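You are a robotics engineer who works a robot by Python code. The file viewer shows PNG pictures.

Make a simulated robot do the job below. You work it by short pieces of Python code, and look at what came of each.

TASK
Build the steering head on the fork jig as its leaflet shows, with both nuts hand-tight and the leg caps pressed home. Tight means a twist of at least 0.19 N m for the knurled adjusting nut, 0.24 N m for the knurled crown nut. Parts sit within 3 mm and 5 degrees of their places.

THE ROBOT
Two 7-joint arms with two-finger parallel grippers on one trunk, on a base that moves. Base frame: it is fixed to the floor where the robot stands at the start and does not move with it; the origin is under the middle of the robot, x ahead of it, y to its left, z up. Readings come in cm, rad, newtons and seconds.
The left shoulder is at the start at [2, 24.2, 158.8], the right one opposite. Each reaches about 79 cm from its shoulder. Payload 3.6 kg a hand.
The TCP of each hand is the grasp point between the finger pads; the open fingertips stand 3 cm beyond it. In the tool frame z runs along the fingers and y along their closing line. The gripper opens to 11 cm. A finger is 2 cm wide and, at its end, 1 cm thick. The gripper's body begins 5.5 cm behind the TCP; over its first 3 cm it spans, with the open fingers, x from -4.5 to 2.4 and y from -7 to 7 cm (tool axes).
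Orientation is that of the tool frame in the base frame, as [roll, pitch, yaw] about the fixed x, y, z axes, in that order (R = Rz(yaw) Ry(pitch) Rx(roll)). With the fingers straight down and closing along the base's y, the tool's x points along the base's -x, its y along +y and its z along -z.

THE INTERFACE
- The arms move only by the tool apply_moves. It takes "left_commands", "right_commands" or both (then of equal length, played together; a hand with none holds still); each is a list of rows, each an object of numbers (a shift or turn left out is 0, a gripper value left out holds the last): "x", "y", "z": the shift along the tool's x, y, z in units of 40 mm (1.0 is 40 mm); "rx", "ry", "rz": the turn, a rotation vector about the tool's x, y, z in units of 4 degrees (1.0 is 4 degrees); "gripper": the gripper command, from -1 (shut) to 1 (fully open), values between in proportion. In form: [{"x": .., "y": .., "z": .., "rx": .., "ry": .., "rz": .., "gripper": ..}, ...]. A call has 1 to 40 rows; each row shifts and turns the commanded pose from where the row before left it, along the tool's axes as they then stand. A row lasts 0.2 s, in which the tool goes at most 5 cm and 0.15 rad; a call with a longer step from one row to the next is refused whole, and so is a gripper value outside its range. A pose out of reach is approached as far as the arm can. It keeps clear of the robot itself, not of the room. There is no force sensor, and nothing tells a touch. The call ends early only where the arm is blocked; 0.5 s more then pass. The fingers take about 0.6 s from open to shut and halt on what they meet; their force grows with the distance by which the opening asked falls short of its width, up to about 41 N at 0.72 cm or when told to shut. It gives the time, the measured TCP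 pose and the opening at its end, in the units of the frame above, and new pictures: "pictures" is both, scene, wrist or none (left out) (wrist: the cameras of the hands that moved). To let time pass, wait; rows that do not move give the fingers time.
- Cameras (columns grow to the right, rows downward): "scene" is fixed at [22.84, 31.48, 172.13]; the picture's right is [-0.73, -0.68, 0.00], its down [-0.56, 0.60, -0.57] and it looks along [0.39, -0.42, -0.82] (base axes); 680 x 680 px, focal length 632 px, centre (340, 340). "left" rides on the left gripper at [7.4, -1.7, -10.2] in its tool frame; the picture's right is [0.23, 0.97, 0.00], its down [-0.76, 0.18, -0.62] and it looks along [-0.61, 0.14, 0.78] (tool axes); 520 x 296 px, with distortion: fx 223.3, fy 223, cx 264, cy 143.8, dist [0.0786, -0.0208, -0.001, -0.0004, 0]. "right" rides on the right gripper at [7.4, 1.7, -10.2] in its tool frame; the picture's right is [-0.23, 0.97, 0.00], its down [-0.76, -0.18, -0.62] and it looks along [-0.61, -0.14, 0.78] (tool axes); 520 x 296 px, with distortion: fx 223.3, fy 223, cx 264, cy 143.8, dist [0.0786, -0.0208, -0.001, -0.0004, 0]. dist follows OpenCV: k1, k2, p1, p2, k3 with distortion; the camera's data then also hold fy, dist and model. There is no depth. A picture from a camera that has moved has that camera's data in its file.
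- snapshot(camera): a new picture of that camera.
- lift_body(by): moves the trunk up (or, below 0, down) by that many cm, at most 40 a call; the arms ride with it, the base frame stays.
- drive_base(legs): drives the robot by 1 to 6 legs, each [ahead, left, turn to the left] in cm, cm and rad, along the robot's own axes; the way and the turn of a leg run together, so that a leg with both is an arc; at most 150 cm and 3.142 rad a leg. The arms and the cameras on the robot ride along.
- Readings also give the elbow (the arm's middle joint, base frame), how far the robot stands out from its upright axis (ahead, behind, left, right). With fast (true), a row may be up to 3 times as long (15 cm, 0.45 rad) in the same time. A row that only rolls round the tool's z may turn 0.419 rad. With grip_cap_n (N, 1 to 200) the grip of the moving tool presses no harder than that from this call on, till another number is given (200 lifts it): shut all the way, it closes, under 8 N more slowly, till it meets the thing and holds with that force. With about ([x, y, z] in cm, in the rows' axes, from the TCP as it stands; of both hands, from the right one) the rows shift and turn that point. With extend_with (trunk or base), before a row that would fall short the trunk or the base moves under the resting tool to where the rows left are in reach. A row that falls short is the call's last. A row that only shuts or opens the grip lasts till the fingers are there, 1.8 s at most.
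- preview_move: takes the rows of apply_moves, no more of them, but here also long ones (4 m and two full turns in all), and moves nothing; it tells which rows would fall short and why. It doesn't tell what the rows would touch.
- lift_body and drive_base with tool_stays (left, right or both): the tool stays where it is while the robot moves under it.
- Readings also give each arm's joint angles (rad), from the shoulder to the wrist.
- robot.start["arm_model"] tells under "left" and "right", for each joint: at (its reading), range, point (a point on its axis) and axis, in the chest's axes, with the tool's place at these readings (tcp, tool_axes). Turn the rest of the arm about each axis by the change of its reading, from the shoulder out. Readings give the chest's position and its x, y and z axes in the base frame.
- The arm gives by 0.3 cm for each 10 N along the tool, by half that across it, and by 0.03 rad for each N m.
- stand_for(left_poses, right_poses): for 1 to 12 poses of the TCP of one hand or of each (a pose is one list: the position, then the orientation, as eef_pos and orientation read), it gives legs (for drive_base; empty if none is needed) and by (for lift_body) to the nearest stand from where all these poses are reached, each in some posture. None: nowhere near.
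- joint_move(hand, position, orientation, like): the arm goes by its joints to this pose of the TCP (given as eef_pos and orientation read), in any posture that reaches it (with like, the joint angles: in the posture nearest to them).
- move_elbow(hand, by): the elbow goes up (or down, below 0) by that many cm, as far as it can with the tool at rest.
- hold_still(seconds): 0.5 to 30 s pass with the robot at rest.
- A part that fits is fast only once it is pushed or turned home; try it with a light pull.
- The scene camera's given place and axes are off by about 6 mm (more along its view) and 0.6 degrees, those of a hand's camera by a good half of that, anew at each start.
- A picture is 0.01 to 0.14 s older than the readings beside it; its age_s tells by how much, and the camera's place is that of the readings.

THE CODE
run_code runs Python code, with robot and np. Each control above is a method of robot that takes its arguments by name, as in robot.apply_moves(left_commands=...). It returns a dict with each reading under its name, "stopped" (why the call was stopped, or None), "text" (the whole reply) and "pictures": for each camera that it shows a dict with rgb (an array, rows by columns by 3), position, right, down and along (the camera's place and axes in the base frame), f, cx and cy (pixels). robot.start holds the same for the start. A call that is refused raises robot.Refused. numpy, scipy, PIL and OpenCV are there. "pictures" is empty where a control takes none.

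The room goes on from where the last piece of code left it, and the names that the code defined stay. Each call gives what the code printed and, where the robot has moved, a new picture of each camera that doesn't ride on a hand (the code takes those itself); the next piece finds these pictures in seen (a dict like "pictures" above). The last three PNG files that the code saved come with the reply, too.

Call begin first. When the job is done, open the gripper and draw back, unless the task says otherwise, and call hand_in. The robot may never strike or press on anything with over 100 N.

Request:
begin()

```text
The code runs in /workdir/runs/start0.
time_s: 0.0
left_eef_pos: [38.92, 13.39, 114.87]
left_orientation: [-3.141, -0.001, 3.141]
left_gripper_width: 10.99
left_joint angles: [0.208, -0.105, -0.234, 1.614, 0.806, -2.328, 1.096]
left_elbow: [11.25, 20.06, 128.71]
right_eef_pos: [38.57, -27.49, 104.34]
right_orientation: [-3.14, -0.001, 3.141]
right_gripper_width: 10.99
right_joint angles: [0.714, 0.691, -1.419, 1.318, 1.326, -1.215, 1.073]
right_elbow: [19.33, -42.01, 139.32]
trunk travel left (down, up): [-70.1, 6.2]
robot x, y, heading: [0.02, -0.04, -0.0]
stands out: [44.7, 27.0, 30.0, 48.8]
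chest position: [0.05, 0.05, 158.71]
chest axes: [[1.0, 0.0, -0.0014], [0.0, 1.0, 0.0001], [0.0014, -0.0001, 1.0]]
at 0 s; pictures: scene
```

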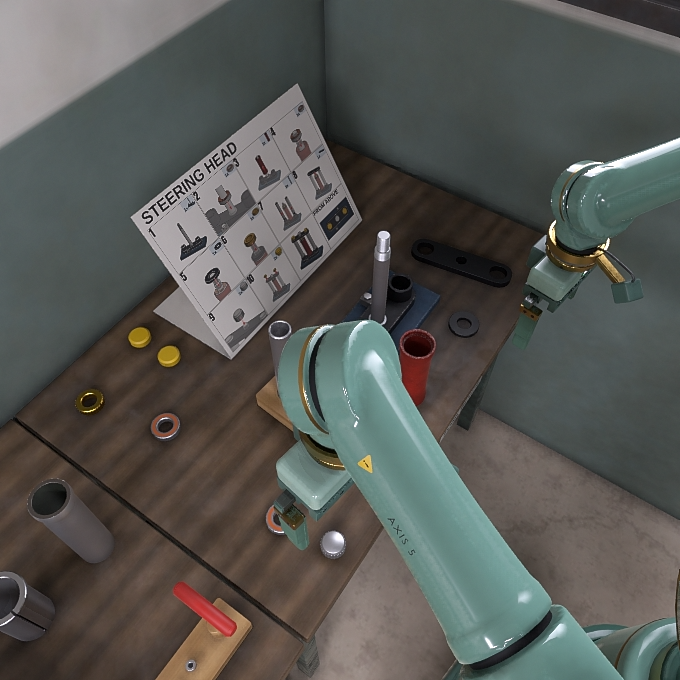

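```python
import numpy as np, cv2, json
from PIL import Image
print({k:(v if k not in('pictures','text') else None) for k,v in robot.start.items()})
for c in ['left','right','scene']:
    r=robot.snapshot(camera=c)
    p=r['pictures'][c]
    print(c,{k:v for k,v in p.items() if k!='rgb'})
    if c=='scene':
        im=Image.fromarray(p['rgb']).crop((120,70,380,370)).resize((1300,1500),Image.LANCZOS)
    else: im=Image.fromarray(p['rgb']).resize((1040,592),Image.LANCZOS)
    im.save(c+'.png')
print(r.keys())
```

```text
{'stopped': None, 'text': None, 'time_s': 0.0, 'left_eef_pos': [38.92, 13.39, 114.87], 'left_orientation': [-3.141, -0.001, 3.141], 'left_gripper_width': 10.99, 'left_joint angles': [0.208, -0.105, -0.234, 1.614, 0.806, -2.328, 1.096], 'left_elbow': [11.25, 20.06, 128.71], 'right_eef_pos': [38.57, -27.49, 104.34], 'right_orientation': [-3.14, -0.001, 3.141], 'right_gripper_width': 10.99, 'right_joint angles': [0.714, 0.691, -1.419, 1.318, 1.326, -1.215, 1.073], 'right_elbow': [19.33, -42.01, 139.32], 'trunk travel left (down, up)': [-70.1, 6.2], 'robot x, y, heading': [0.02, -0.04, -0.0], 'stands out': [44.7, 27.0, 30.0, 48.8], 'chest position': [0.05, 0.05, 158.71], 'chest axes': [[1.0, 0.0, -0.0014], [0.0, 1.0, 0.0001], [0.0014, -0.0001, 1.0]], 'pictures': None, 'arm_model': {'left': {'at': [0.20735, -0.1042, -0.23353, 1.61426, 0.80652, -2.32844, 1.09572], 'range': [[-1.15192, 2.96706], [-0.40143, 2.56563], [-2.56563, 2.56563], [0.03491, 2.51327], [-2.86234, 2.86234], [-2.86234, 2.86234], [-3.00197, 3.00197]], 'point': [[1.95, 17.39, 0.02], [1.95, 24.19, 0.02], [3.87, 23.21, -9.09], [11.11, 20.27, -29.69], [20.46, 17.86, -30.04], [38.82, 13.45, -24.82], [38.82, 13.45, -30.32]], 'axis': [[0.0, -1.0, 0.0001], [0.9785, 0.0, 0.2062], [-0.2051, 0.1042, 0.9732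], [-0.2472, -0.9676, 0.0515], [-0.9372, 0.2253, -0.2663], [-0.7707, -0.3958, 0.4993], [-0.0012, 0.0002, 1.0]], 'slides': [False, False, False, False, False, False, False], 'tcp': [38.84, 13.44, -43.82], 'tool_axes': [[-1.0, 0.0002, -0.0012], [0.0002, 1.0, -0.0002], [0.0012, -0.0002, -1.0]]}, 'right': {'at': [0.71314, 0.69132, -1.41843, 1.31825, 1.3268, -1.21527, 1.07303], 'range': [[-1.15192, 2.96706], [-0.40143, 2.56563], [-2.56563, 2.56563], [0.03491, 2.51327], [-2.86234, 2.86234], [-2.86234, 2.86234], [-3.00197, 3.00197]], 'point': [[1.95, -17.35, 0.03], [1.95, -24.15, 0.03], [6.67, -30.12, -5.42], [19.22, -41.83, -19.24], [26.12, -38.86, -25.32], [38.59, -27.54, -35.32], [38.59, -27.54, -40.82]], 'axis': [[0.0, -1.0, 0.0001], [-0.756, -0.0001, -0.6545], [0.5042, -0.6377, -0.5824], [0.6839, -0.1169, 0.7201], [0.6365, 0.5779, -0.5107], [0.761, -0.4141, -0.4994], [0.0008, -0.0002, -1.0]], 'slides': [False, False, False, False, False, False, False], 'tcp': [38.6, -27.54, -54.32], 'tool_axes': [[-1.0, 0.0006, -0.0008], [0.0006, 1.0, -0.0002], [0.0008, -0.0002, -1.0]]}}}
left {'position': array([ 31.57,  11.77, 125.19]), 'right': array([-2.266e-01,  9.740e-01, -2.000e-04]), 'down': array([0.7624, 0.1775, 0.6223]), 'along': array([ 0.6062,  0.1408, -0.7828]), 'f': 223.3, 'cx': 264.0, 'cy': 143.8, 'fy': 223.0, 'dist': array([ 0.0786, -0.0208, -0.001 , -0.0004,  0.    ]), 'model': 'radial', 'age_s': 0.082}
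right {'position': array([ 31.31, -25.83, 114.59]), 'right': array([2.298e-01, 9.732e-01, 9.000e-04]), 'down': array([ 0.7623, -0.1806,  0.6216]), 'along': array([ 0.6052, -0.1422, -0.7833]), 'f': 223.3, 'cx': 264.0, 'cy': 143.8, 'fy': 223.0, 'dist': array([ 0.0786, -0.0208, -0.001 , -0.0004,  0.    ]), 'model': 'radial', 'age_s': 0.104}
scene {'position': array([ 22.84,  31.48, 172.13]), 'right': array([-0.7292, -0.6843,  0.    ]), 'down': array([-0.5601,  0.5969, -0.5745]), 'along': array([ 0.3931, -0.419 , -0.8185]), 'f': 632.3, 'cx': 340.0, 'cy': 340.0, 'age_s': 0.081}
dict_keys(['stopped', 'text', 'taken', 'pictures'])
at 0 s; pictures: left.png, right.png, scene.png
```

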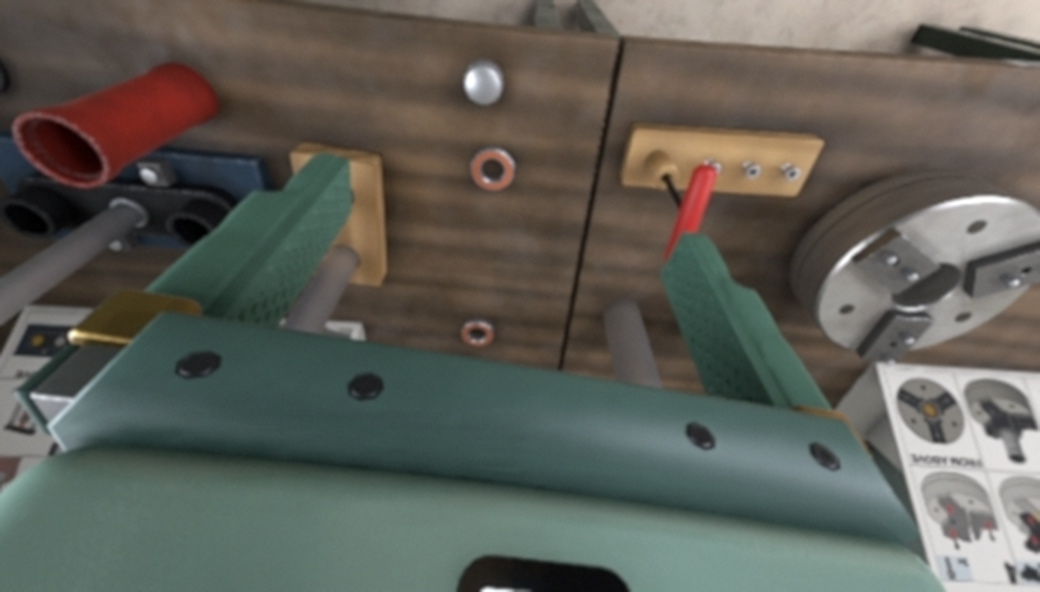

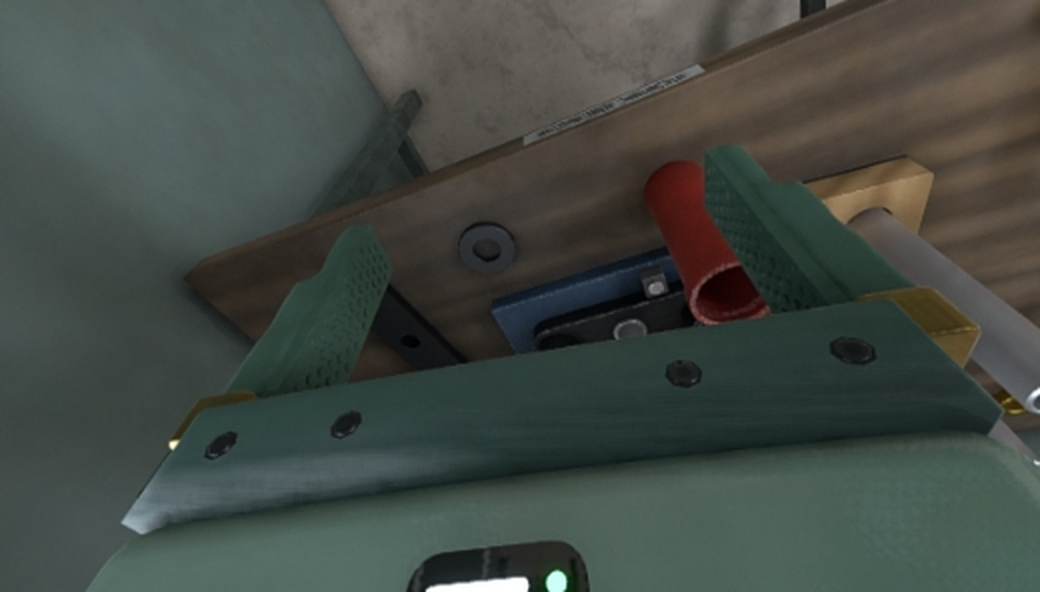

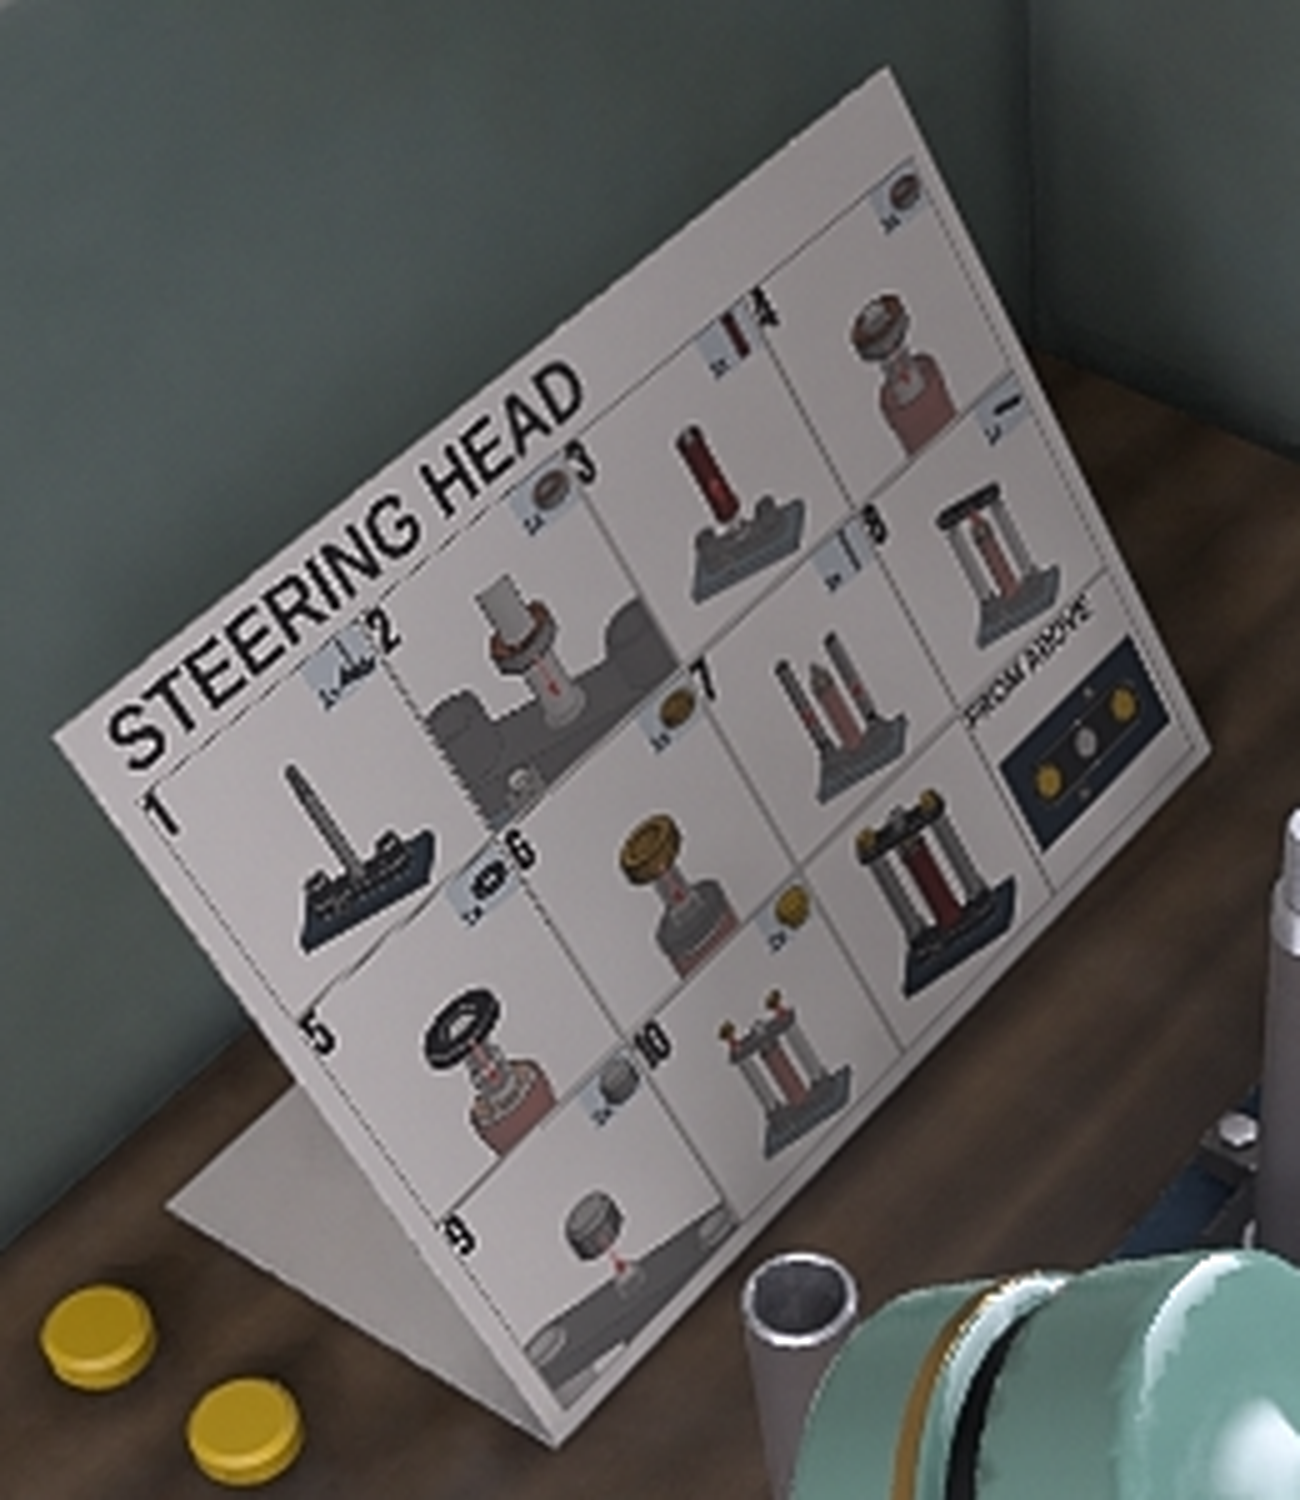

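```python
from scipy.spatial.transform import Rotation as Rot
import time, pickle
np.set_printoptions(precision=3,suppress=True,linewidth=160)
S={'last':robot.start}
def upd(r):
    if 'left_eef_pos' in r: S['last']=r
    return r
def pose(h):
    r=S['last']
    return np.array(r[h+'_eef_pos'],float), Rot.from_euler('xyz',r[h+'_orientation']).as_matrix()
def width(h): return S['last'][h+'_gripper_width']
def snap(c):
    return robot.snapshot(camera=c)['pictures'][c]
def camK(p):
    return np.array([[p['f'],0,p['cx']],[0,p.get('fy',p['f']),p['cy']],[0,0,1.]]), np.array(p.get('dist',np.zeros(5)),float)
def camR(p): return np.array([p['right'],p['down'],p['along']],float).T
def ray(p,uv):
    K,d=camK(p)
    n=cv2.undistortPoints(np.array(uv,float).reshape(-1,1,2),K,d).reshape(-1,2)
    v=np.c_[n,np.ones(len(n))]@camR(p).T
    v/=np.linalg.norm(v,axis=1)[:,None]
    return np.array(p['position'],float), (v[0] if np.ndim(uv)==1 else v)
def onz(p,uv,z):
    o,v=ray(p,uv)
    if v.ndim==1: return o+v*(z-o[2])/v[2]
    return o+v*((z-o[2])/v[:,2])[:,None]
def proj(p,X):
    K,d=camK(p); X=np.array(X,float)
    Xc=(X.reshape(-1,3)-np.array(p['position']))@camR(p)
    uv,_=cv2.projectPoints(Xc,np.zeros(3),np.zeros(3),K,d)
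    uv=uv.reshape(-1,2)
    return uv[0] if X.ndim==1 else uv
def tri(obs):
    A=np.zeros((3,3));b=np.zeros(3)
    for p,uv in obs:
        o,v=ray(p,uv);M=np.eye(3)-np.outer(v,v);A+=M;b+=M@o
    X=np.linalg.solve(A,b)
    return X,[np.round(proj(p,X)-np.array(uv),1) for p,uv in obs]
L0,R0,S0=snap('left'),snap('right'),snap('scene')
print('crown',tri([(S0,(333,542)),(L0,(241.5,41))]))
print('bear2',tri([(S0,(165,425)),(L0,(238.5,166))]))
print('washer',tri([(S0,(463.5,323)),(R0,(243,124))]))
print('red top',tri([(S0,(417.5,343.5)),(R0,(365,149)),(L0,(31,74))]))
print(robot.snapshot(camera='left')['taken'], robot.snapshot(camera='left')['text'])
```

```text
crown (array([44.497, 10.151, 75.626]), [array([-0.8, -1.5]), array([ 0.5, -1.3])])
bear2 (array([78.146, 15.274, 77.349]), [array([ 0.8, -2.8]), array([ 1.4, -0.7])])
washer (array([ 54.098, -35.441,  77.605]), [array([0.1, 0.1]), array([-0. ,  0.1])])
red top (array([ 52.12 , -17.436,  92.371]), [array([ 1.3, -2. ]), array([ 0.7, -1. ]), array([2.7, 0.5])])
 taken
at 0 s; pictures: none, as the robot has not moved
```

```python
DOWN=np.array([[-1,0,0],[0,1,0],[0,0,-1.]])
def Rz(deg): return Rot.from_euler('z',deg,degrees=True).as_matrix()
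def Ry(deg): return Rot.from_euler('y',deg,degrees=True).as_matrix()
def Rx(deg): return Rot.from_euler('x',deg,degrees=True).as_matrix()
def g2c(w): return float(np.clip(w/11*2-1,-1,1))
def mkrows(p0,R0,p1,R1,step=3.0,astep=0.12,n=None,grip=None):
    rv=Rot.from_matrix(R0.T@R1).as_rotvec()
    if n is None: n=int(max(1,np.ceil(np.linalg.norm(p1-p0)/step),np.ceil(np.linalg.norm(rv)/astep)))
    rows=[];Rc=R0.copy();dR=Rot.from_rotvec(rv/n).as_matrix()
    for i in range(n):
        d=Rc.T@((p1-p0)/n)/4.0; a=np.degrees(rv/n)/4
        row=dict(x=d[0],y=d[1],z=d[2],rx=a[0],ry=a[1],rz=a[2])
        row={k:float(v) for k,v in row.items()}
        if grip is not None: row['gripper']=g2c(grip)
        rows.append(row);Rc=Rc@dR
    return rows
def run(h,rows,**kw):
    for i in range(0,len(rows),40):
        r=upd(robot.apply_moves(**{h+'_commands':rows[i:i+40]},**kw))
        if r['stopped']:
            print('STOPPED',r['stopped']);break
    return r
def st(h):
    p,R=pose(h);r=S['last']
    print(h,'p',p,'z',R[:,2],'y',R[:,1],'w',width(h),'q',r[h+'_joint angles'],'el',r[h+'_elbow'],'chest',r['chest position'],'t',r['time_s'])
def move(h,p=None,R=None,grip=None,step=3.0,astep=0.12,d=None,quiet=False,**kw):
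    p0,R0=pose(h)
    p1=p0.copy() if p is None else np.array(p,float)
    if d is not None: p1=p1+np.array(d,float)
    R1=R0 if R is None else R
    r=run(h,mkrows(p0,R0,p1,R1,step,astep,grip=grip),**kw)
    if not quiet:
        pe,Re=pose(h)
        print(h,'at',pe,'err',pe-p1,'rot err',np.degrees(Rot.from_matrix(Re@R1.T).as_rotvec()).round(2),'w',width(h))
    return r
def prev(h,p,R):
    p0,R0=pose(h)
    r=robot.preview_move(**{h+'_commands':mkrows(p0,R0,np.array(p,float),R,4.5,0.14)})
    print(r['text'])
def show(p,name,box=None,sc=2,pts=None,gain=1.0,rot=False):
    a=p['rgb']
    if gain!=1: a=np.clip(255*(a/255.)**(1/gain),0,255).astype(np.uint8)
    if box is None: box=(0,0,a.shape[1],a.shape[0])
    box=[int(round(b)) for b in box]
    im=np.array(Image.fromarray(a).crop(box).resize((int((box[2]-box[0])*sc),int((box[3]-box[1])*sc)),Image.BICUBIC))
    if pts is not None:
        for u,v in np.reshape(pts,(-1,2)):
            cv2.circle(im,(int(round((u+.5-box[0])*sc-.5)),int(round((v+.5-box[1])*sc-.5))),1,(0,255,0),-1)
    if rot: im=im[::-1,::-1]
    if name: Image.fromarray(im).save(name+'.png')
    return im
r=move('left',[32,42,118],DOWN)
print(r['text'])
S1=snap('scene');show(S1,'scene')
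```

```text
left at [ 31.91  42.04 118.04] err [-0.09  0.04  0.04] rot err [-0.15  0.06 -0.03] w 10.99
time_s: 2.5
left_eef_pos: [31.91, 42.04, 118.04]
left_orientation: [-3.139, -0.001, 3.141]
left_gripper_width: 10.99
left_joint angles: [0.019, 0.276, 0.361, 1.84, 1.283, -2.536, 0.735]
left_elbow: [5.5, 33.6, 129.49]
right_eef_pos: [38.55, -27.45, 104.37]
right_orientation: [-3.14, -0.001, 3.141]
right_gripper_width: 10.99
right_joint angles: [0.714, 0.693, -1.419, 1.319, 1.328, -1.216, 1.073]
right_elbow: [19.16, -41.84, 139.5]
left joints allow a turn about the tool's z of: [3.84, -2.094]
trunk travel left (down, up): [-70.1, 6.2]
robot x, y, heading: [0.02, -0.04, -0.0]
stands out: [44.4, 27.0, 49.0, 48.8]
chest position: [-0.02, 0.01, 158.82]
chest axes: [[1.0, 0.0, -0.0013], [0.0, 1.0, -0.0003], [0.0013, 0.0003, 1.0]]
at 2 s; pictures: scene, scene.png
```

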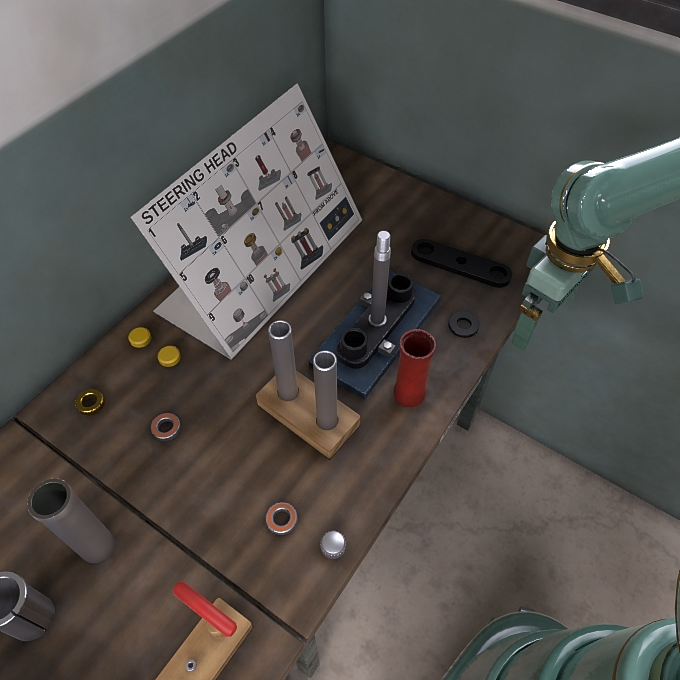

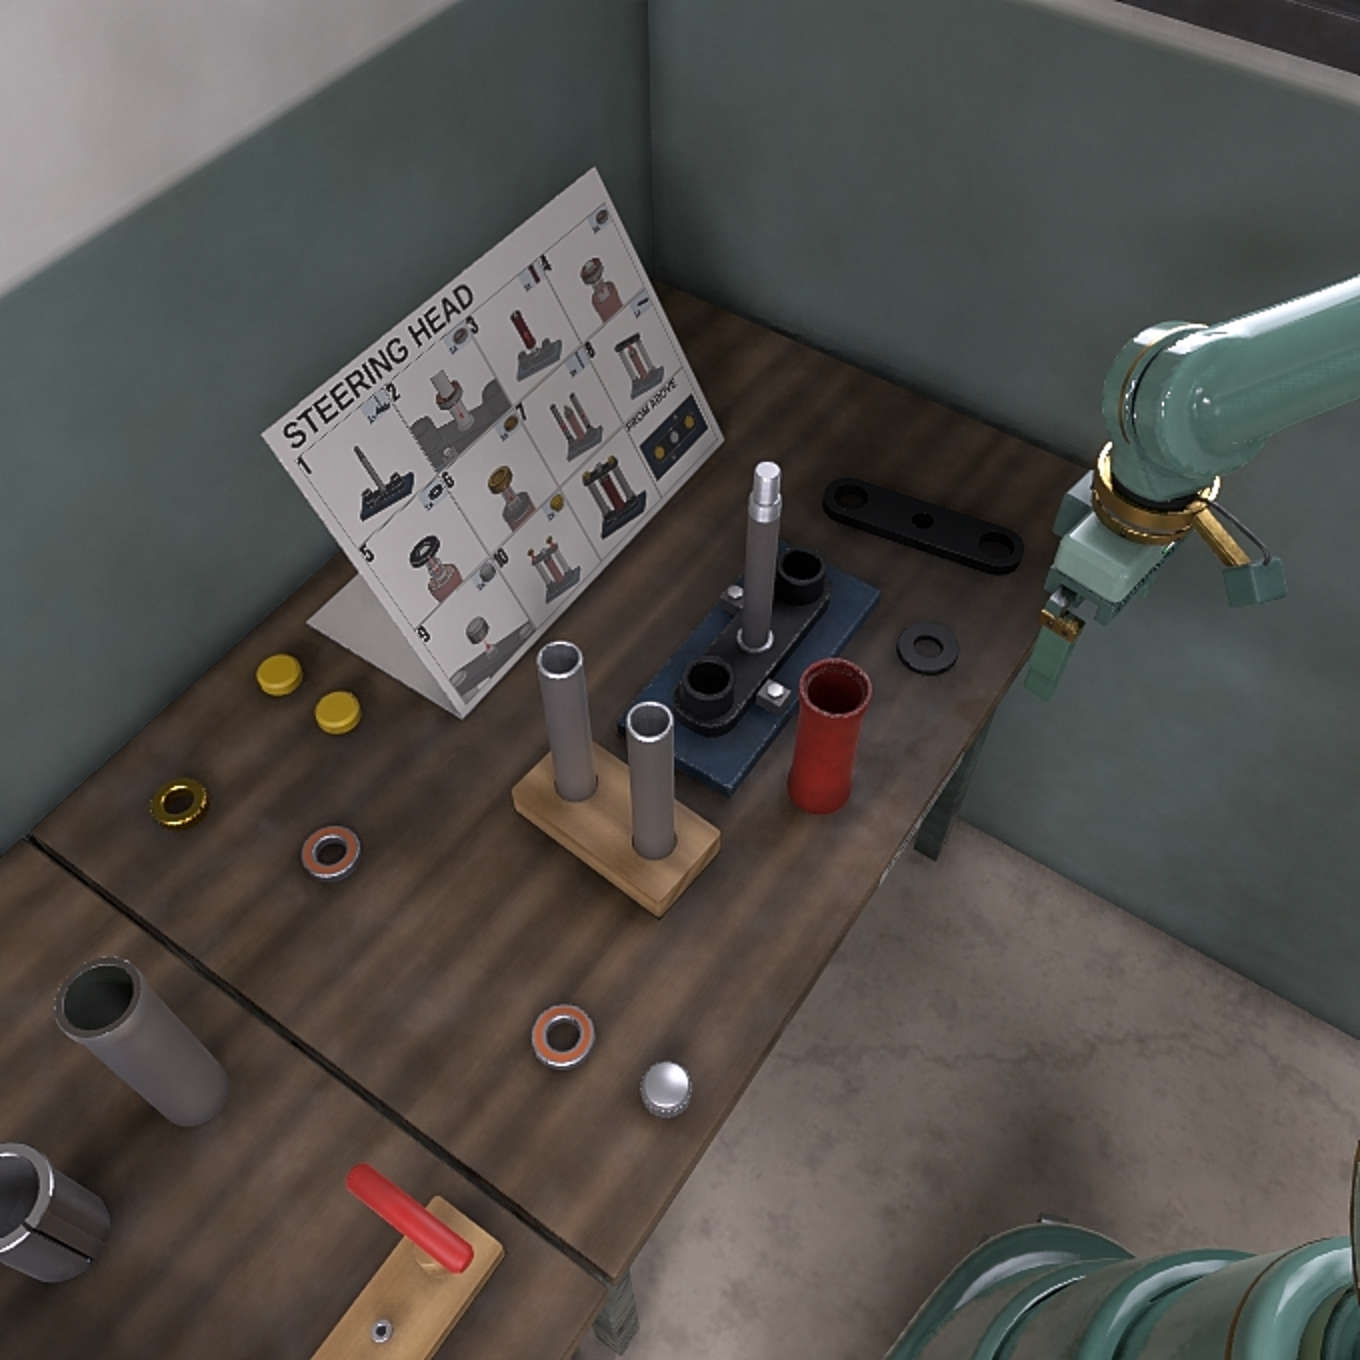

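```python
for n,uv,z in [('crown',(333,542),78),('b1',(281.5,517),77.2),('b2',(165,425),77.2),('adj',(89.5,400),77.2),('cap1',(139,336),77.5),('cap2',(168.5,355),77.5),('wash',(463.5,323),76.5),('yokeA',(425,247),77.5),('yokeB',(498.5,273),77.5),('stembase',(377.5,320),79.5),('sockL',(354.5,338),82),('sockR',(400,283),82),('redtop',(417.5,343.5),90),('leg1',(280,329),94),('leg2',(325,360),94),('stemtop',(383.5,235),100),('leafBL',(231,358),76),('leafBR',(362,220),76),('tabNL',(305,640),76),('tabFL',(15,418),76),('tabFR',(335,145),76),('tabN',(490,362),76)]:
    print(n,onz(S1,uv,z))
ims=[snap('scene')['rgb'].astype(float) for i in range(6)]
print([np.abs(ims[0]-i).mean() for i in ims])
a=np.mean(ims,0).astype(np.uint8)
H=cv2.getPerspectiveTransform(np.float32([[130.5,216.5],[297.5,83],[362,219.5],[231,359]]),np.float32([[0,0],[1500,0],[1500,1200],[0,1200]]))
w=cv2.warpPerspective(a,H,(1500,1200),flags=cv2.INTER_CUBIC)
Image.fromarray(np.clip(w*1.4,0,255).astype(np.uint8)).save('leaf.png')
```

```text
crown [43.717 10.745 78.   ]
b1 [52.286 13.198 77.2  ]
b2 [77.91 15.65 77.2 ]
adj [91.219 21.557 77.2  ]
cap1 [95.821  7.645 77.5  ]
cap2 [88.524  6.548 77.5  ]
wash [ 54.484 -36.243  76.5  ]
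yokeA [ 71.503 -45.717  77.5  ]
yokeB [ 56.521 -50.18   77.5  ]
stembase [ 65.382 -23.897  79.5  ]
sockL [ 64.573 -16.701  82.   ]
sockR [ 66.852 -31.734  82.   ]
redtop [ 52.888 -18.454  90.   ]
leg1 [68.456 -3.739 94.   ]
leg2 [59.509 -4.368 94.   ]
stemtop [ 66.326 -24.899 100.   ]
leafBL [80.742 -1.226 76.   ]
leafBR [ 87.068 -43.868  76.   ]
tabNL [37.617 22.853 76.   ]
tabFL [98.373 32.168 76.   ]
tabFR [108.519 -58.107  76.   ]
tabN [ 45.841 -32.787  76.   ]
[np.float64(0.0), np.float64(0.8002998846597462), np.float64(0.8019031141868512), np.float64(0.8007677335640139), np.float64(0.8017834486735871), np.float64(0.8009248846597462)]
at 2 s; pictures: leaf.png
```

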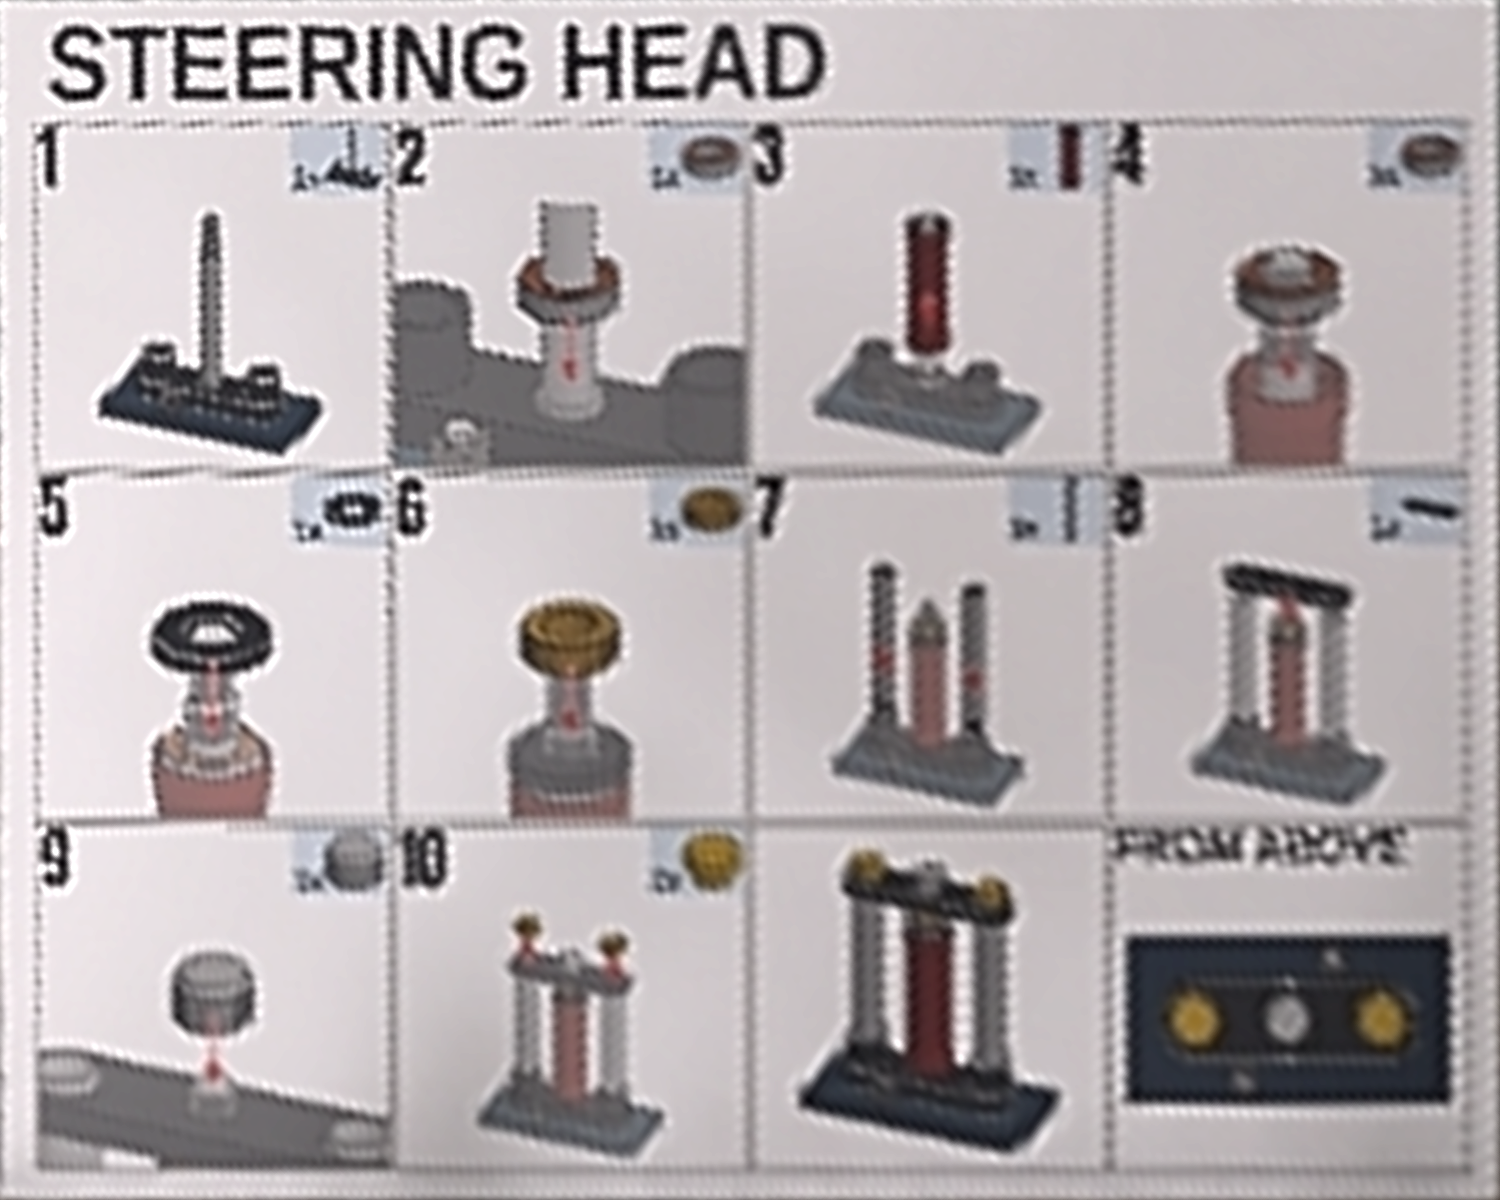

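```python
def eul(R): return Rot.from_matrix(R).as_euler('xyz').tolist()
def P(p,R=DOWN): return list(map(float,p))+eul(R)
for kw in [dict(right_poses=[P([66,-24,82]),P([66,-24,120])]),
           dict(left_poses=[P([96,7.6,79]),P([91,21.5,79])]),
           dict(right_poses=[P([66,-24,82]),P([66,-24,118]),P([64,-48,79])],left_poses=[P([66,-24,104]),P([44,10,80]),P([78,15,79])])]:
    try:
        r=robot.stand_for(**kw);print(r['text'])
    except Exception as e: print(e)
```

```text
legs: [[15.0, 0.0, 0.0]]
by: -40.0
legs: [[30.0, -7.5, 0.0], [0.0, 0.0, -1.047]]
by: -40.0
legs: [[30.0, -15.0, 0.0], [0.0, 0.0, -0.262]]
by: -30.0
at 2 s; pictures: scene
```

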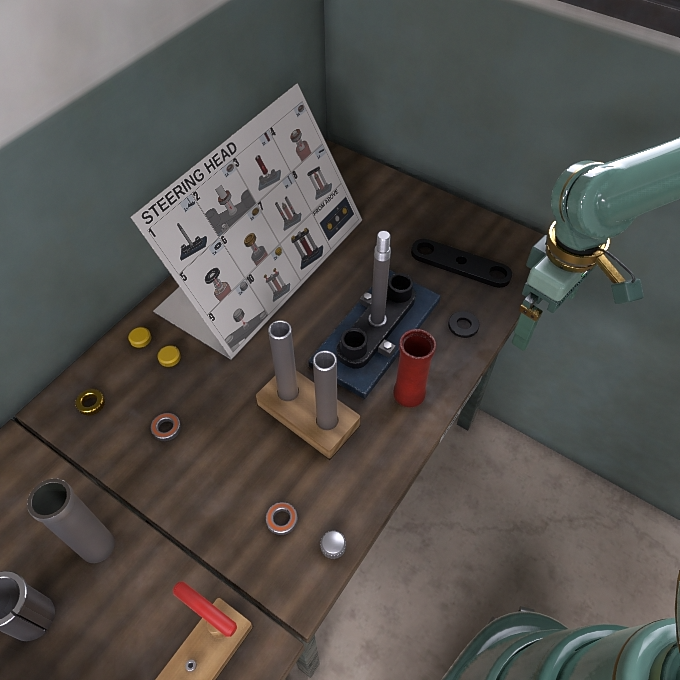

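```python
move('right',[38,-30,116],DOWN)
r=upd(robot.lift_body(by=-20,tool_stays='both'));print(r['text'])
show(snap('left'),'left',rot=True)
```

```text
right at [ 37.87 -30.   116.26] err [-0.13  0.    0.26] rot err [-0.03 -0.06 -0.09] w 10.99
time_s: 7.2
left_eef_pos: [31.93, 41.96, 118.14]
left_orientation: [-3.141, -0.001, 3.141]
left_gripper_width: 10.99
left_joint angles: [0.131, 1.124, 0.113, 2.138, 2.377, -2.627, 1.592]
left_elbow: [7.32, 52.5, 125.98]
right_eef_pos: [38.1, -30.04, 116.33]
right_orientation: [-3.141, -0.001, 3.14]
right_gripper_width: 10.99
right_joint angles: [1.283, 1.131, -1.318, 2.07, 2.079, -1.96, 1.562]
right_elbow: [18.26, -50.94, 135.07]
trunk travel left (down, up): [-50.1, 26.2]
robot x, y, heading: [0.02, -0.04, -0.0]
stands out: [43.4, 27.0, 60.1, 58.1]
chest position: [1.01, 0.11, 138.95]
chest axes: [[0.9996, 0.0, -0.0268], [0.0, 1.0, 0.0], [0.0268, 0.0, 0.9996]]
at 7 s; pictures: scene, left.png
```

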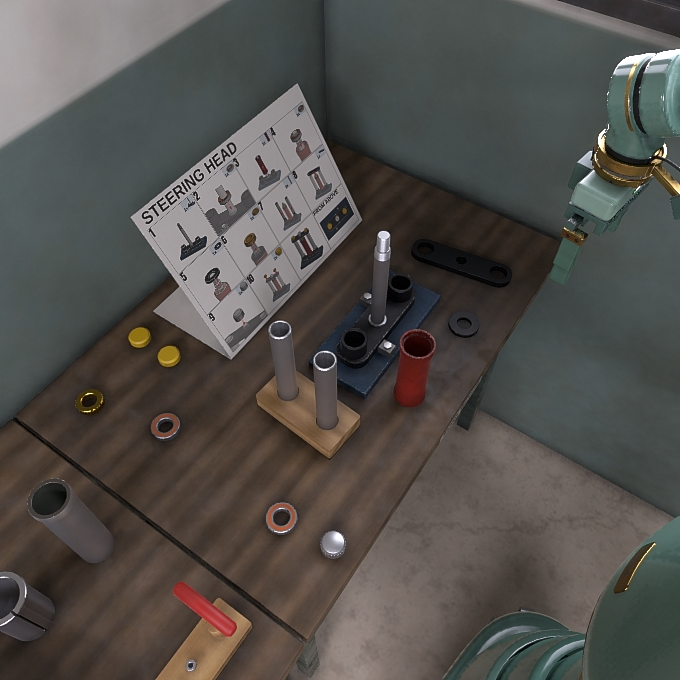

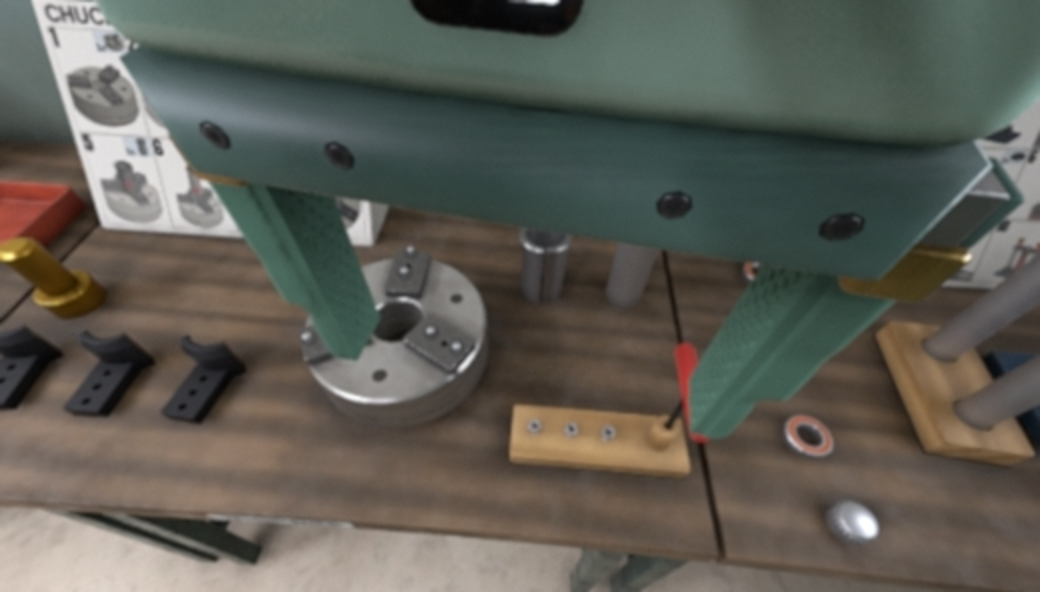

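```python
Rt=Rz(-90)@Ry(-15)@DOWN
prev('left',[28,55,112],Rt)
r=move('left',[28,55,112],Rt);st('left')
p=snap('left');show(p,'left',rot=True,sc=2.5,gain=1.3)
Lb=p
```

```text
every row is in reach
left at [ 27.96  55.08 111.78] err [-0.04  0.08 -0.22] rot err [ 0.1  -0.31 -0.13] w 10.99
left p [ 27.96  55.08 111.78] z [ 0.005 -0.257 -0.966] y [ 1.    -0.002  0.005] w 10.99 q [-0.271, 1.019, 0.602, 1.682, 2.251, -2.423, -0.778] el [1.01, 51.62, 123.66] chest [1.0, 0.1, 138.7] t 10.5
at 10 s; pictures: scene, left.png
```

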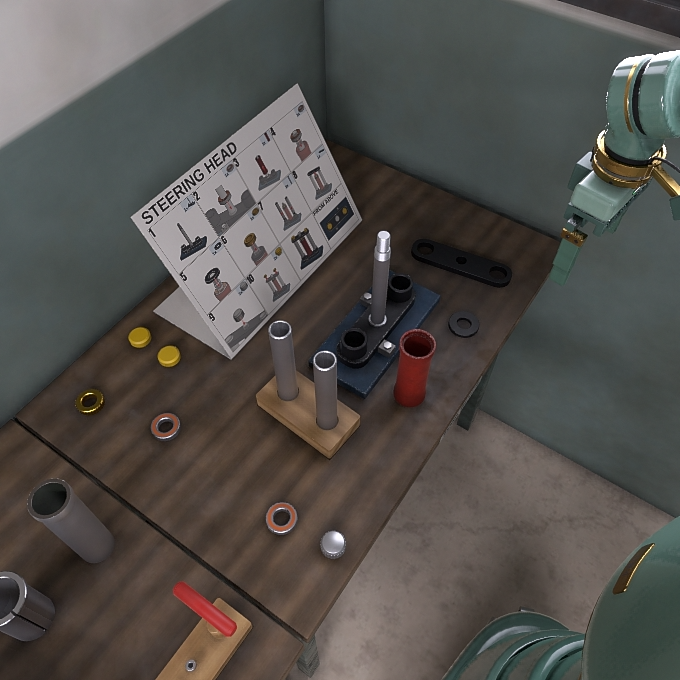

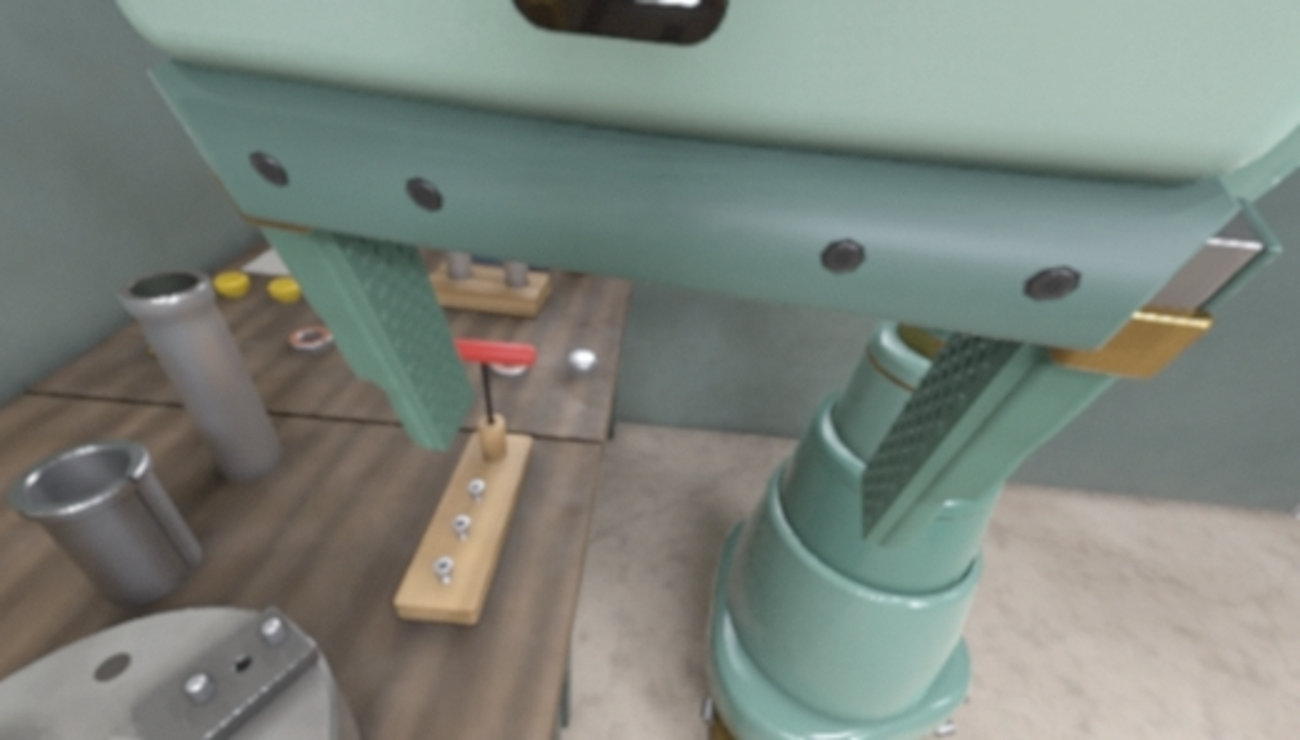

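```python
for x,y in [(708,660),(728,590),(778,475),(800,440),(830,400),(850,370),(872,335),(970,680),(985,560),(1005,480)]:
    o,v=ray(Lb,(519.5-x/2.5,295.5-y/2.5));print((x,y),o+v*(0-o[1])/v[1])
print('floor/wall', onz(S1,(490,412),0), onz(S1,(679,520),0), 'legs',onz(S1,(464,430),0),onz(S1,(308,675),0))
AM=robot.start['arm_model']
def fk(h,q,allp=False):
    m=AM[h];R=np.eye(3);t=np.zeros(3);pts=[];axs=[]
    for i in range(7):
        a=np.array(m['axis'][i]);a=a/np.linalg.norm(a);c=np.array(m['point'][i])
        pts.append(R@c+t);axs.append(R@a)
        Ri=Rot.from_rotvec(a*(q[i]-m['at'][i])).as_matrix()
        t=t+R@(c-Ri@c);R=R@Ri
    p=R@np.array(m['tcp'])+t;Rt=R@np.array(m['tool_axes']).T
    return (p,Rt,np.array(pts),np.array(axs)) if allp else (p,Rt)
def chest():
    r=S['last'];return np.array(r['chest position']),np.array(r['chest axes']).T
for h in ['left','right']:
    c,C=chest();p,R=fk(h,S['last'][h+'_joint angles']);print(c+C@p,pose(h)[0],(C@R-pose(h)[1]).round(3).ravel())
```

```text
(708, 660) [18.579  0.    -1.263]
(728, 590) [18.011  0.    24.703]
(778, 475) [14.935  0.    56.724]
(800, 440) [13.324  0.    64.565]
(830, 400) [11.111  0.    72.645]
(850, 370) [ 9.942  0.    77.99 ]
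(872, 335) [ 8.871  0.    83.611]
(970, 680) [-27.114   0.     15.803]
(985, 560) [-17.606   0.     47.874]
(1005, 480) [-13.792   0.     64.388]
floor/wall [ 53.284 -68.491   0.   ] [ -4.731 -76.483   0.   ] legs [ 55.415 -58.046   0.   ] [43.267 21.037  0.   ]
[ 27.81   55.171 111.79 ] [ 27.96  55.08 111.78] [-0.    -0.    -0.003 -0.    -0.001 -0.    -0.    -0.003  0.   ]
[ 37.938 -29.904 116.227] [ 38.04 -30.08 116.23] [ 0.  0.  0.  0.  0. -0. -0. -0.  0.]
at 10 s; pictures: none, as the robot has not moved
```

```python
for uv in [(447,678),(470,645),(490,620),(510,612),(530,612),(555,620),(575,631),(524,609)]:
    print(uv,onz(S1,uv,10),onz(S1,uv,25))
move('left',[42,36,110],DOWN)
move('right',[42,-30,112],DOWN)
for k in range(2):
    r=upd(robot.lift_body(by=-10,tool_stays='both'));print(r['stopped'],r['chest position'],r['chest axes'],r['stands out']);st('left');st('right')
```

```text
(447, 678) [18.562  0.408 10.   ] [18.957  3.282 25.   ]
(470, 645) [18.845 -8.736 10.   ] [19.215 -5.015 25.   ]
(490, 620) [ 18.622 -16.425  10.   ] [ 19.012 -11.993  25.   ]
(510, 612) [ 16.162 -21.194  10.   ] [ 16.78 -16.32  25.  ]
(530, 612) [ 12.653 -24.487  10.   ] [ 13.595 -19.309  25.   ]
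(555, 620) [  7.294 -27.055  10.   ] [  8.732 -21.639  25.   ]
(575, 631) [  2.525 -28.201  10.   ] [  4.405 -22.679  25.   ]
(524, 609) [ 14.087 -24.072  10.   ] [ 14.897 -18.932  25.   ]
left at [ 41.96  36.03 110.03] err [-0.04  0.03  0.03] rot err [0.09 0.06 0.15] w 10.99
right at [ 41.94 -29.79 111.94] err [-0.06  0.21 -0.06] rot err [-0.03  0.17 -0.03] w 10.99
None [2.59, 0.01, 129.02] [[0.9975, 0.0, -0.0706], [0.0, 1.0, 0.0], [0.0706, 0.0, 0.9975]] [47.3, 27.0, 58.6, 57.3]
left p [ 41.98  36.03 110.03] z [-0.001  0.002 -1.   ] y [-0.001  1.     0.002] w 10.99 q [0.962, 1.086, -0.705, 1.925, 2.3, -2.436, 1.607] el [18.63, 50.75, 120.26] chest [2.59, 0.01, 129.02] t 16.9
right p [ 42.02 -29.84 112.05] z [-0.     0.003 -1.   ] y [-0.001  1.     0.003] w 10.99 q [1.484, 1.075, -1.306, 1.979, 2.279, -2.122, 1.623] el [21.79, -50.12, 127.09] chest [2.59, 0.01, 129.02] t 16.9
None [5.33, 0.01, 119.04] [[0.9896, 0.0, -0.1442], [0.0, 1.0, 0.0], [0.1442, 0.0, 0.9896]] [47.4, 27.0, 59.6, 57.5]
left p [ 41.91  36.01 110.08] z [-0.001  0.002 -1.   ] y [-0.001  1.     0.002] w 10.99 q [1.48, 1.187, -0.935, 1.97, 2.747, -2.635, 1.866] el [21.12, 52.16, 117.22] chest [5.33, 0.01, 119.04] t 19.1
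right p [ 42.06 -29.85 112.2 ] z [-0.     0.001 -1.   ] y [-0.001  1.     0.001] w 10.99 q [1.876, 1.093, -1.356, 2.005, 2.681, -2.365, 1.84] el [23.54, -50.49, 122.39] chest [5.33, 0.01, 119.04] t 19.1
at 19 s; pictures: scene
```

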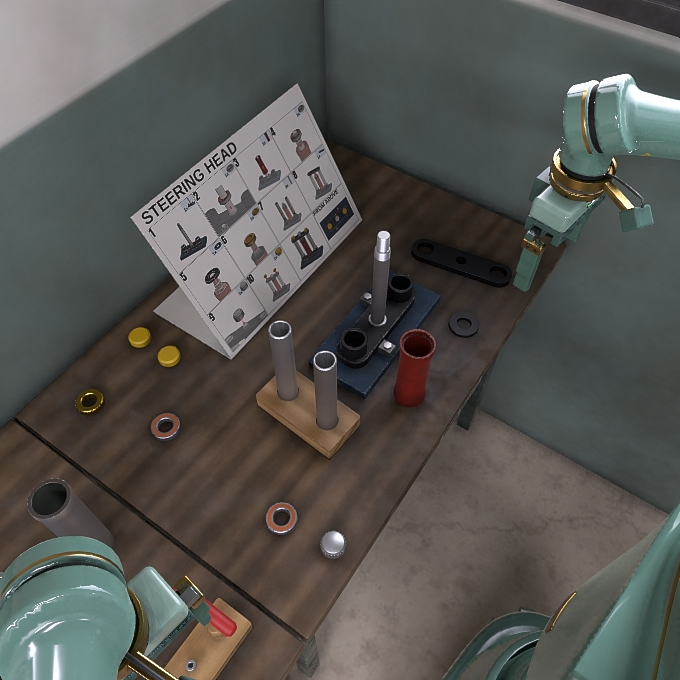

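```python
r=upd(robot.lift_body(by=12));st('left');st('right')
r=upd(robot.drive_base(legs=[[17,-2,0]]));print(r['text'])
p=snap('right');show(p,'right',rot=True,sc=2.5,gain=1.3)
p=snap('left');show(p,'left',rot=True,sc=2.5,gain=1.3)
```

```text
left p [ 41.9   36.08 121.97] z [-0.003  0.002 -1.   ] y [-0.001  1.     0.002] w 10.99 q [1.799, 1.169, -1.449, 1.85, 2.552, -2.295, 1.539] el [18.93, 51.66, 133.82] chest [2.43, 0.14, 130.74] t 21.2
right p [ 41.93 -29.82 123.99] z [-0.002  0.003 -1.   ] y [-0.001  1.     0.003] w 10.99 q [2.025, 1.035, -1.672, 1.885, 2.583, -2.15, 1.609] el [21.13, -49.4, 137.88] chest [2.43, 0.14, 130.74] t 21.2
time_s: 24.1
left_eef_pos: [58.92, 34.26, 122.1]
left_orientation: [3.14, -0.001, -3.139]
left_gripper_width: 10.99
left_joint angles: [1.799, 1.169, -1.447, 1.85, 2.552, -2.297, 1.539]
left_elbow: [35.5, 49.85, 133.57]
right_eef_pos: [59.36, -31.75, 123.87]
right_orientation: [3.141, 0.0, -3.139]
right_gripper_width: 10.99
right_joint angles: [2.025, 1.033, -1.672, 1.883, 2.581, -2.15, 1.607]
right_elbow: [38.37, -51.63, 137.52]
trunk travel left (down, up): [-42.2, 34.1]
robot x, y, heading: [17.18, -1.66, -0.002]
stands out: [47.3, 31.3, 58.5, 56.3]
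chest position: [19.42, -1.92, 130.86]
chest axes: [[0.9981, 0.0015, -0.0609], [-0.0015, 1.0, 0.0], [0.0609, 0.0001, 0.9981]]
at 24 s; pictures: scene, right.png, left.png
```

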